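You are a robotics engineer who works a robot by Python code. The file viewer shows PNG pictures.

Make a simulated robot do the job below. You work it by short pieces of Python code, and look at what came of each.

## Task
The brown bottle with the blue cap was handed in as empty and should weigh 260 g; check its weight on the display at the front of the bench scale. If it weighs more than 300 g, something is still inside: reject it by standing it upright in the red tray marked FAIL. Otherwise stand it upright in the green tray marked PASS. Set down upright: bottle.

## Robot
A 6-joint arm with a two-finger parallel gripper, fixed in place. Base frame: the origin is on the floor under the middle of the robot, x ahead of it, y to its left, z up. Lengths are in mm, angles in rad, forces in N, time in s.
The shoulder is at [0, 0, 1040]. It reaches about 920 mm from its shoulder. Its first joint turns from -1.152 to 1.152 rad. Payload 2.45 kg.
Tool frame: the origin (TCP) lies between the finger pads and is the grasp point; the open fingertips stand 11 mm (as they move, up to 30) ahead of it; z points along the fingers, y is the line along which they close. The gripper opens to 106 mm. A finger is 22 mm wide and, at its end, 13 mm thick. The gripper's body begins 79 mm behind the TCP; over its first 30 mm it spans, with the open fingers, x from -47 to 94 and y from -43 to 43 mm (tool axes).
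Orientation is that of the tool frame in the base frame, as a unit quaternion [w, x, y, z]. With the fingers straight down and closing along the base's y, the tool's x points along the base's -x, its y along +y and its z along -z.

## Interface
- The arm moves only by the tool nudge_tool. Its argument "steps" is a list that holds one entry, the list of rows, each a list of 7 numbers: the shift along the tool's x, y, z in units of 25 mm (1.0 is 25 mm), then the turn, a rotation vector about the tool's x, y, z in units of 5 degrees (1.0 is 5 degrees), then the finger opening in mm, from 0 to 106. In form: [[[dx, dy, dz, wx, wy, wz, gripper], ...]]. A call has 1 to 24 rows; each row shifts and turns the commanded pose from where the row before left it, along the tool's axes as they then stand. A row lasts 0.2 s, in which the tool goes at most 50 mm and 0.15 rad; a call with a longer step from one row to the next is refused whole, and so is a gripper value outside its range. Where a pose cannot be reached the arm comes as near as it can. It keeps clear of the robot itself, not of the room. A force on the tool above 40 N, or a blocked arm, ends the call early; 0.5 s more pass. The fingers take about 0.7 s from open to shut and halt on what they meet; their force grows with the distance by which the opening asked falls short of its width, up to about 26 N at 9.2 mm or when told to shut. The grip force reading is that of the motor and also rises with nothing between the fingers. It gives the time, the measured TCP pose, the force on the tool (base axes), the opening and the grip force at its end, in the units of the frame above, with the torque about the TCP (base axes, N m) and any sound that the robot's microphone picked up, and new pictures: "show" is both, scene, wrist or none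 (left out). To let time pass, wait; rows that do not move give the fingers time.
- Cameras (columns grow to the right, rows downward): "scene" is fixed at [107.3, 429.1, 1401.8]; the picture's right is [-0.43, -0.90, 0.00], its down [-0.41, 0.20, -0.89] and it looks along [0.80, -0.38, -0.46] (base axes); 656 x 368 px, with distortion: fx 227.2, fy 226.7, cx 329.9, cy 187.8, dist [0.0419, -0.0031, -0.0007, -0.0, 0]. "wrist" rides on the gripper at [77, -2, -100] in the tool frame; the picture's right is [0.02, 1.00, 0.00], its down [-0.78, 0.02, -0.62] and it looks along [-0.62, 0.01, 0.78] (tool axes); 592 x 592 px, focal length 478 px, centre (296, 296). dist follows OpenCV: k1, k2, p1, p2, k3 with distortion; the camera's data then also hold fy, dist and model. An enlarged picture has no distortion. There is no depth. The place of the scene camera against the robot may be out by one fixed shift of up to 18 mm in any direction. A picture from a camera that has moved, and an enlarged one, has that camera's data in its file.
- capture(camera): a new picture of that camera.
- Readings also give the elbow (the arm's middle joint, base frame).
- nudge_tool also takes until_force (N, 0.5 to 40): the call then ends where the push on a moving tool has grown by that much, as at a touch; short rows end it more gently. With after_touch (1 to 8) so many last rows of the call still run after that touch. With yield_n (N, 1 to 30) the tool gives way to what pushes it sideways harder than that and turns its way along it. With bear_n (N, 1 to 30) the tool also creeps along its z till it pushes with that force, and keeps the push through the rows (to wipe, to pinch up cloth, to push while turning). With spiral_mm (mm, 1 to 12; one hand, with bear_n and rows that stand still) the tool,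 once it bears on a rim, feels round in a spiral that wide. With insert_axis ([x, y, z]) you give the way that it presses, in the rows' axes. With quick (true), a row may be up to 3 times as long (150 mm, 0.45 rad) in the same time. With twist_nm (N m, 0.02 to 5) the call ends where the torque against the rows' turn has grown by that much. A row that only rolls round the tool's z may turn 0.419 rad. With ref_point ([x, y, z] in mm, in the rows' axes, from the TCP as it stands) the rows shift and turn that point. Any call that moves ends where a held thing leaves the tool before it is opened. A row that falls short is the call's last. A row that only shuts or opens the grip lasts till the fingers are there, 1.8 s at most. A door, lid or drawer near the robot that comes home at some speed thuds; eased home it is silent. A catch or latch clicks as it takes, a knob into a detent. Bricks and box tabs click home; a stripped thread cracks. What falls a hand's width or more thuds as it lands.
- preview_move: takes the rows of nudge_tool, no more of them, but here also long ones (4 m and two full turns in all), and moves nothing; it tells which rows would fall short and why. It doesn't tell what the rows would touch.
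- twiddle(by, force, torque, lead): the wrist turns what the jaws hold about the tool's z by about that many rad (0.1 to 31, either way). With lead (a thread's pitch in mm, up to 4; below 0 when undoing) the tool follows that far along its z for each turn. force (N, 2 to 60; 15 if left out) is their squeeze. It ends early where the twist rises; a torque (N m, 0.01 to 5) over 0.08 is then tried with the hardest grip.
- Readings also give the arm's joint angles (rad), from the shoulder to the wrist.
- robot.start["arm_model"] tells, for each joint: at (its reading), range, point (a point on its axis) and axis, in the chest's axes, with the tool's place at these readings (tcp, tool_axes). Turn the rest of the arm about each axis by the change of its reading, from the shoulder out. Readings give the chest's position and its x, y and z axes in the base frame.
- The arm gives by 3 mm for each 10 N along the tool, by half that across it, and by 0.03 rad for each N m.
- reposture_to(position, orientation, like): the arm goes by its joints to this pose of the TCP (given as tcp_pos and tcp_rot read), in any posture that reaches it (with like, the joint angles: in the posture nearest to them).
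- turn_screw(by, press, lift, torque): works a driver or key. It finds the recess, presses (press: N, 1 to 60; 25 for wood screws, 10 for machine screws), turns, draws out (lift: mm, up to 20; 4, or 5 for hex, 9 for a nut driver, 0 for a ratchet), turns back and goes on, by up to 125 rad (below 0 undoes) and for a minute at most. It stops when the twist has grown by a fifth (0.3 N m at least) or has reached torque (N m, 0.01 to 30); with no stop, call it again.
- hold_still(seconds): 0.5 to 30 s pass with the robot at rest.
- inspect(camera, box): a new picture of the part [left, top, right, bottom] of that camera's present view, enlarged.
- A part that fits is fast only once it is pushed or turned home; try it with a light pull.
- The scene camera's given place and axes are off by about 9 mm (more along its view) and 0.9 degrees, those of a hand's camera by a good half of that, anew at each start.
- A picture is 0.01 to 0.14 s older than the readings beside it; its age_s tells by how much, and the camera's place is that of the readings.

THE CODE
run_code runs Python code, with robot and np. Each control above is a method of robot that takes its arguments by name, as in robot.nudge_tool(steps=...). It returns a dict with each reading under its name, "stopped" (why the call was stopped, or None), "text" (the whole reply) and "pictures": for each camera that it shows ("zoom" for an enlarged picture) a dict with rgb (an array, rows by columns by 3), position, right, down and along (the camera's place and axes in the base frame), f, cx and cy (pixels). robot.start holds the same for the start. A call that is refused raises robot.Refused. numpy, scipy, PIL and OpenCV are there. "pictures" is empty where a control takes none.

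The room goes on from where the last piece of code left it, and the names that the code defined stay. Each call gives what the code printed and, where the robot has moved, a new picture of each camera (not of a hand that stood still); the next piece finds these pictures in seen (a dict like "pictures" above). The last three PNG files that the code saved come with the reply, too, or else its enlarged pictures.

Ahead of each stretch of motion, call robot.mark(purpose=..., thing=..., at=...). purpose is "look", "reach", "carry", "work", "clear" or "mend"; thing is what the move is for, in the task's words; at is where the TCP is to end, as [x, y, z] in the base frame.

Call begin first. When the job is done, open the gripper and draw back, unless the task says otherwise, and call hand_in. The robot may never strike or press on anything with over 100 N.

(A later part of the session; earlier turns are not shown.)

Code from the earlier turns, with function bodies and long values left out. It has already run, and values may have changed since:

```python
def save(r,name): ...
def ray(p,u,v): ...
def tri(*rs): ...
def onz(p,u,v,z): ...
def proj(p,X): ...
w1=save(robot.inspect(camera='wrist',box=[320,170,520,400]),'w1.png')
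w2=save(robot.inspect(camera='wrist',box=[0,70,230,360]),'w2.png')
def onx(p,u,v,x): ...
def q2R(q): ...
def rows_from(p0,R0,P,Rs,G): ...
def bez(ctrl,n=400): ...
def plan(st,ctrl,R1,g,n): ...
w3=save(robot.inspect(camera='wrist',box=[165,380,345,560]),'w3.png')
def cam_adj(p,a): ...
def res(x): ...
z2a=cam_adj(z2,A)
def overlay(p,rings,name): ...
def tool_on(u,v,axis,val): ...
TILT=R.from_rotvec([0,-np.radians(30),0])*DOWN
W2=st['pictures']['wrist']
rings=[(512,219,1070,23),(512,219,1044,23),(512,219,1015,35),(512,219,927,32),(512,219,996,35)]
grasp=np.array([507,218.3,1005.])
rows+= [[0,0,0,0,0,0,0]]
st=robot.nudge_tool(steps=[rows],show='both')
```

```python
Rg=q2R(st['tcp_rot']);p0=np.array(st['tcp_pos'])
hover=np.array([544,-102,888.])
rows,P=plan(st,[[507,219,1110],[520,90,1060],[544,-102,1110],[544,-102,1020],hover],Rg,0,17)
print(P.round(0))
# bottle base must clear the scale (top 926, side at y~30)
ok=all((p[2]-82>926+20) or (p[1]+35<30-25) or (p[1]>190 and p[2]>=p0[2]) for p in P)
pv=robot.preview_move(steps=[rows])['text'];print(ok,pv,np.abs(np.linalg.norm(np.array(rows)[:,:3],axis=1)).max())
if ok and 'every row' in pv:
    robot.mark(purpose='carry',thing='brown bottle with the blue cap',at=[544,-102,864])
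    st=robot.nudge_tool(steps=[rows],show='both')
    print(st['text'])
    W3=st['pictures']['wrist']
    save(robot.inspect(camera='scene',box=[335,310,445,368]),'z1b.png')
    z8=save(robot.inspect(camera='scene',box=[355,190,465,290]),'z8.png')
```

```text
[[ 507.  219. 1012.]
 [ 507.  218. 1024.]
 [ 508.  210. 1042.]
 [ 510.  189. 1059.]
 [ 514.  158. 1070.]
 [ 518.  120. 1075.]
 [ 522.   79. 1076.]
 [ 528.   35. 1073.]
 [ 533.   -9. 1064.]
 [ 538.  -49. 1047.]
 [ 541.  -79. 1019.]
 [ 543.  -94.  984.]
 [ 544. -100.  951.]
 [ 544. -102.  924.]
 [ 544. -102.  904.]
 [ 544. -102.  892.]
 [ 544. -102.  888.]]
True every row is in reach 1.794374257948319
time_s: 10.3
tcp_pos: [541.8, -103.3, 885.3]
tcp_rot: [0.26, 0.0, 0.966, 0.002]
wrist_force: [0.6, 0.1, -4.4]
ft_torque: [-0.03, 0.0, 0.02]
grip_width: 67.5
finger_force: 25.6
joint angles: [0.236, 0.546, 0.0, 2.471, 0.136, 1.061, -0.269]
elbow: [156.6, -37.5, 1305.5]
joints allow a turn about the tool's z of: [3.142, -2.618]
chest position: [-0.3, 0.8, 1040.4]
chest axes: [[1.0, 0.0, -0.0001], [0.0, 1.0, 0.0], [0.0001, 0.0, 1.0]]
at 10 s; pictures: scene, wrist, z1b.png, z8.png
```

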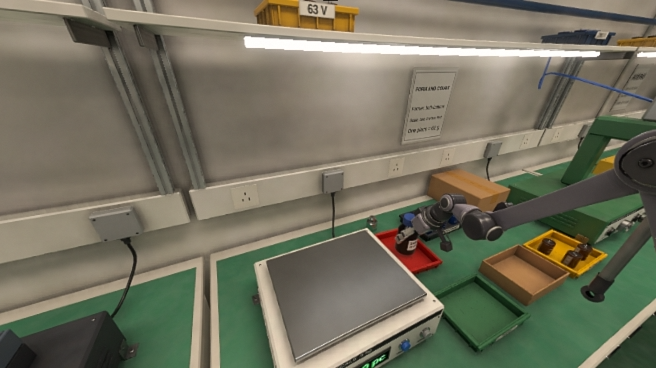

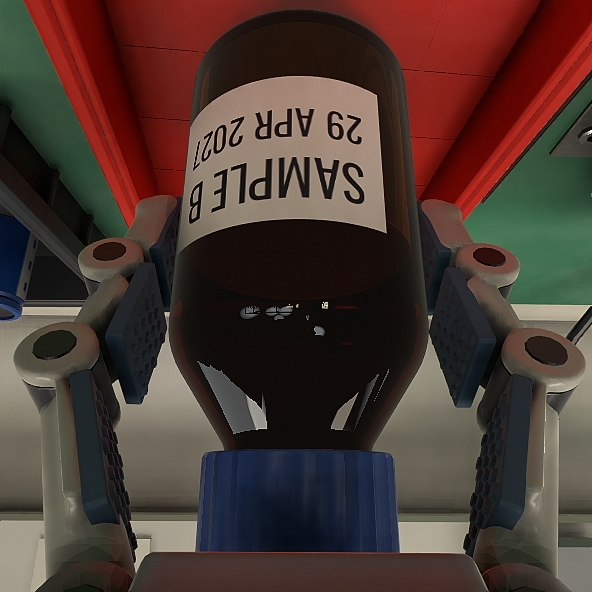

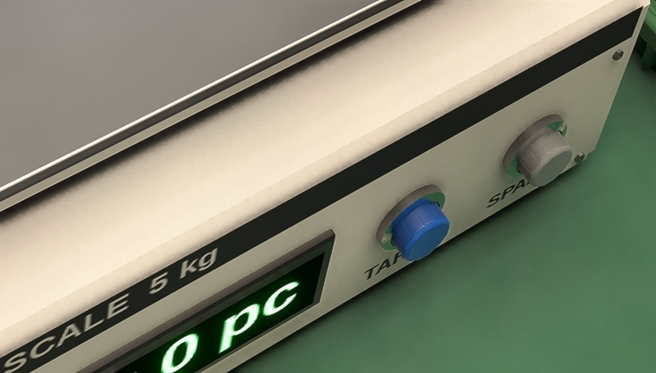

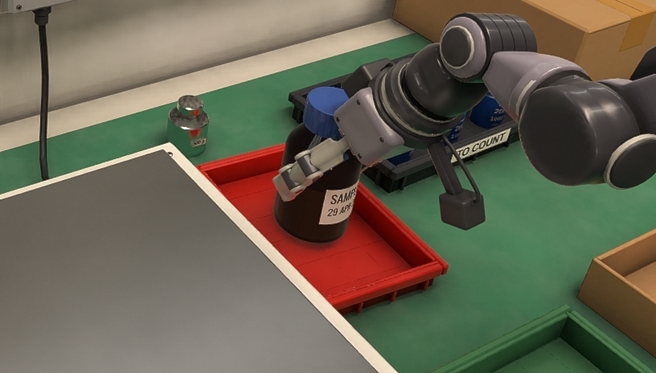

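```python
Rc=q2R(st['tcp_rot'])
d=Rc.inv().apply([0,0,-1.])
steps=[5,5,4,3,3,2.5,2.5,2.5,2.5,2.5]
rows=[[*map(float,d*s/25),0,0,0,0] for s in steps]
robot.mark(purpose='carry',thing='brown bottle with the blue cap',at=[542,-103,864])
st=robot.nudge_tool(steps=[rows],until_force=3.5,show='both')
print(st['text'])
z8=save(robot.inspect(camera='scene',box=[355,190,465,290]),'z8.png')
```

```text
time_s: 11.6
tcp_pos: [541.7, -102.7, 875.9]
tcp_rot: [0.26, 0.001, 0.966, 0.001]
wrist_force: [-0.7, 0.7, -2.9]
ft_torque: [-0.01, 0.02, 0.01]
grip_width: 67.5
finger_force: 25.0
joint angles: [0.236, 0.572, 0.0, 2.505, 0.136, 1.061, -0.269]
elbow: [163.5, -37.9, 1301.8]
joints allow a turn about the tool's z of: [3.142, -2.618]
chest position: [-0.3, 0.8, 1040.4]
chest axes: [[1.0, 0.0, 0.0], [0.0, 1.0, 0.0], [0.0, 0.0, 1.0]]
stopped in row 4: the force on the tool changed by as much as was asked; the commanded pose now lies on the row's line, as far along as the tool got
at 12 s; pictures: scene, wrist, z8.png
```

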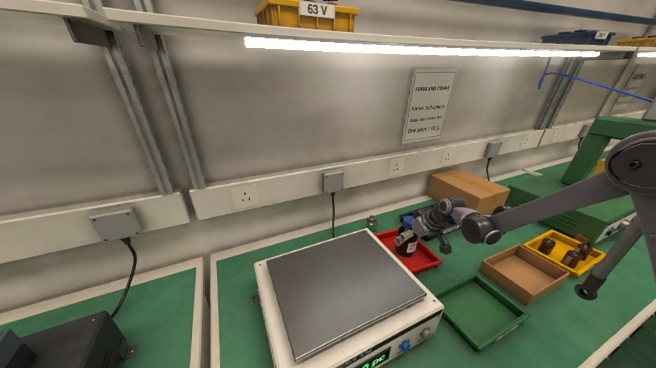

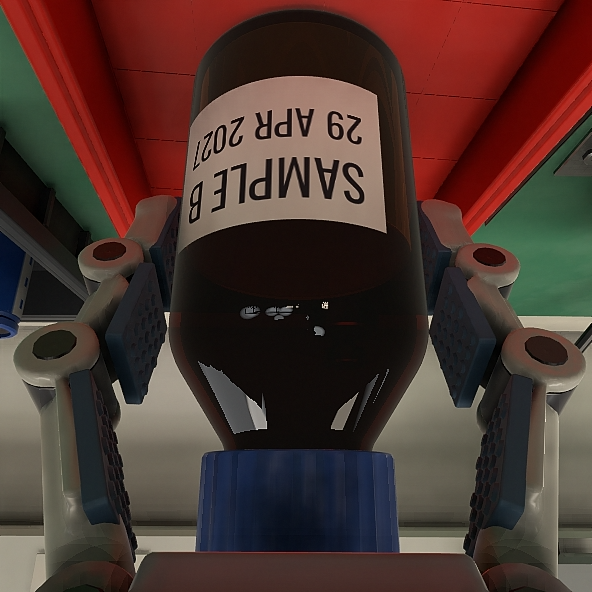

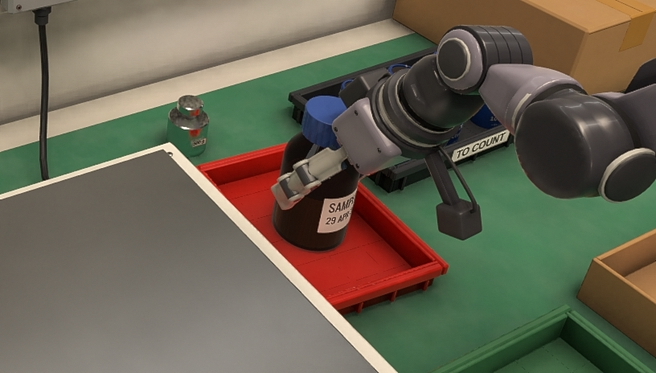

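```python
W4=st['pictures']['wrist']
w5=save(robot.inspect(camera='wrist',box=[0,0,260,260]),'w5.png')
w6=save(robot.inspect(camera='wrist',box=[332,0,592,260]),'w6.png')
for z in (782,788,794):
    print(z,'left floor edge',onz(W4,97,0,z),onz(W4,150,187,z),'right',onz(W4,548,0,z),onz(W4,435,197,z), 'start view corner',onz(w2,46,373,z))
print(tri(ray(W4,150,187),ray(w2,46,373),ray(z2a,203,81)))
print(tri(ray(W4,150,187),ray(w2,46,373)))
```

```text
782 left floor edge [ 532.1 -165.   782. ] [ 633.9 -175.5  782. ] right [528.7 -24.7 782. ] [638.5 -28.1 782. ] start view corner [ 639.8 -181.7  782. ]
788 left floor edge [ 527.6 -162.4  788. ] [ 625.  -172.5  788. ] right [524.3 -28.  788. ] [629.3 -31.3 788. ] start view corner [ 635.7 -177.7  788. ]
794 left floor edge [ 523.  -159.8  794. ] [ 616.1 -169.4  794. ] right [519.9 -31.4 794. ] [620.2 -34.5 794. ] start view corner [ 631.7 -173.7  794. ]
(array([ 638.7, -179.2,  782. ]), [3.6, 2.1, 1.7])
(array([ 639.2, -179.4,  780.5]), [2.8, 2.8])
at 12 s; pictures: w5.png, w6.png
```

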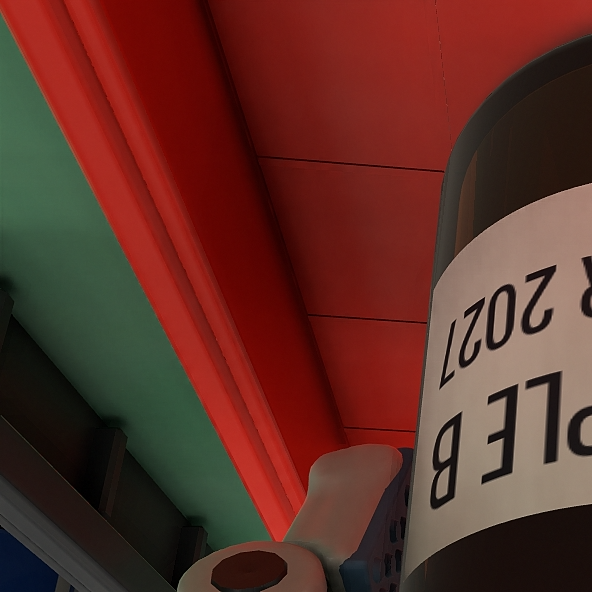

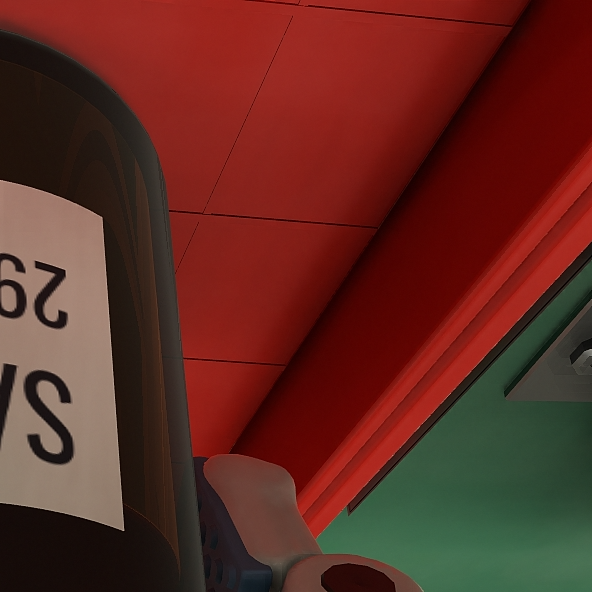

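```python
d=q2R(st['tcp_rot']).inv().apply([0,0,-1.])
robot.mark(purpose='carry',thing='brown bottle with the blue cap',at=[542,-103,875])
st=robot.nudge_tool(steps=[[[*map(float,d*1.0/25),0,0,0,0],[0,0,0,0,0,0,0],[0,0,0,0,0,0,0]]])
print(st['text'])
```

```text
time_s: 12.3
tcp_pos: [541.7, -102.7, 875.8]
tcp_rot: [0.261, 0.001, 0.965, 0.001]
wrist_force: [-0.9, 0.1, -0.5]
mean force: [-0.72, -0.21, -0.7]
ft_torque: [-0.01, -0.04, -0.01]
grip_width: 67.5
finger_force: 25.7
joint angles: [0.236, 0.572, 0.0, 2.506, 0.136, 1.059, -0.269]
elbow: [163.5, -37.9, 1301.8]
joints allow a turn about the tool's z of: [3.142, -2.618]
chest position: [-0.3, 0.8, 1040.4]
chest axes: [[1.0, 0.0, 0.0], [0.0, 1.0, 0.0], [0.0, 0.0, 1.0]]
at 12 s; pictures: scene, wrist
```

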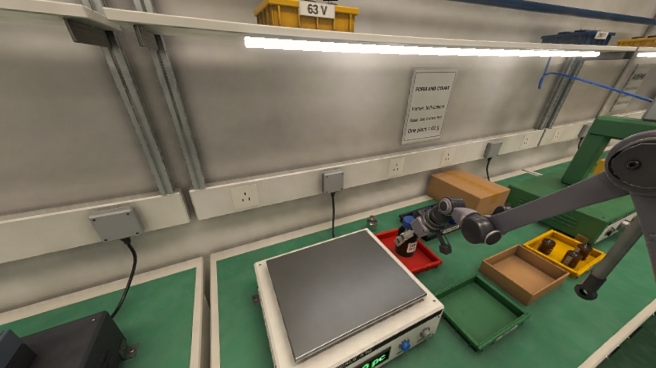

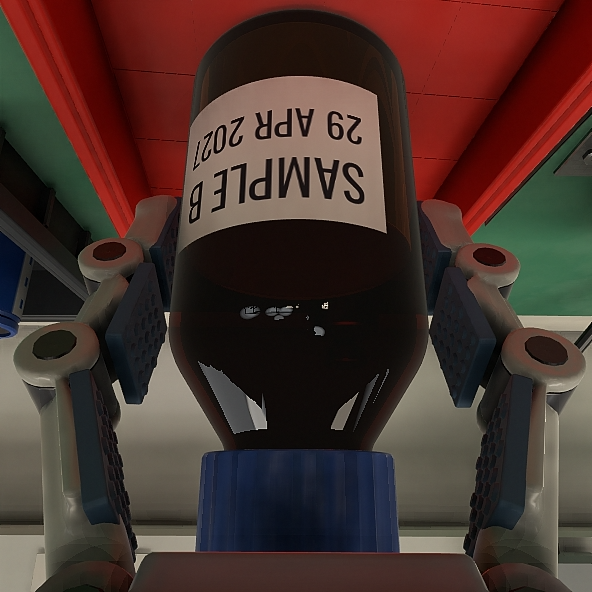

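```python
Rc=q2R(st['tcp_rot']);end=np.array(st['tcp_pos'])-140*Rc.apply([0,0,1])
rows,P=plan(st,[end],Rc,106,7)
robot.mark(purpose='clear',thing='brown bottle with the blue cap',at=end.round(0).tolist())
st=robot.nudge_tool(steps=[[[0,0,0,0,0,0,106]]+rows],show='both')
print(st['text'])
z8=save(robot.inspect(camera='scene',box=[355,190,465,290]),'z8.png')
```

```text
time_s: 14.7
tcp_pos: [471.8, -103.0, 995.0]
tcp_rot: [0.261, 0.001, 0.965, 0.001]
wrist_force: [0.0, 0.7, -0.4]
ft_torque: [0.03, -0.01, 0.03]
grip_width: 105.9
finger_force: 0.1
joint angles: [0.281, 0.105, 0.0, 2.159, 0.161, 1.066, -0.321]
elbow: [32.2, -10.2, 1349.6]
joints allow a turn about the tool's z of: [3.316, -2.618]
chest position: [-0.3, 0.8, 1040.4]
chest axes: [[1.0, 0.0, 0.0], [0.0, 1.0, 0.0], [0.0, 0.0, 1.0]]
at 15 s; pictures: scene, wrist, z8.png
```

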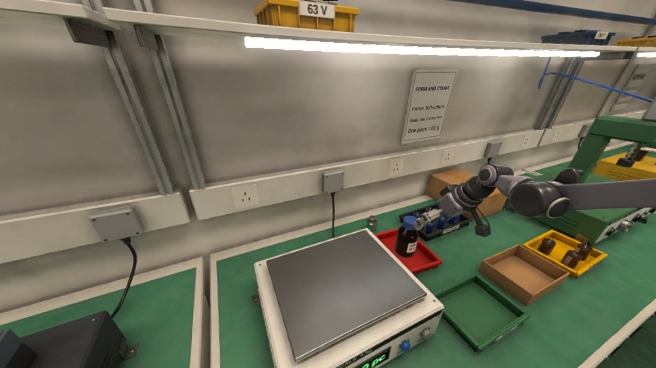

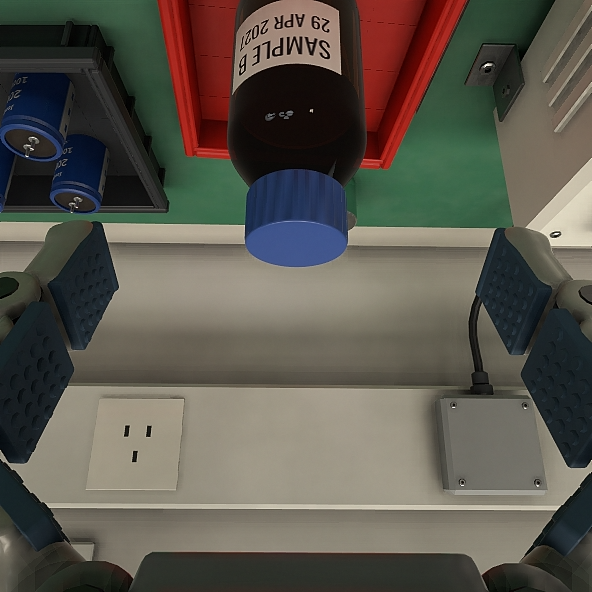

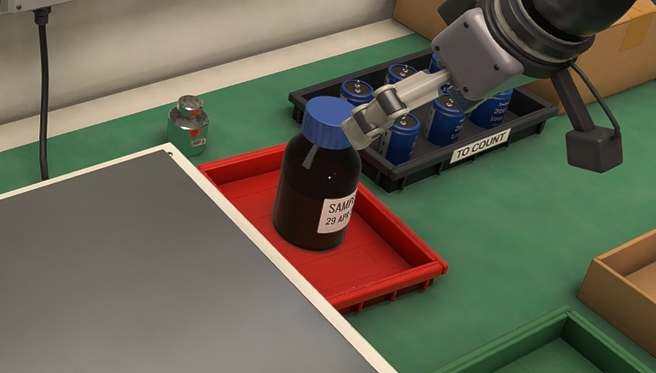

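Request:
hand_in()

```text
Handed in.
```

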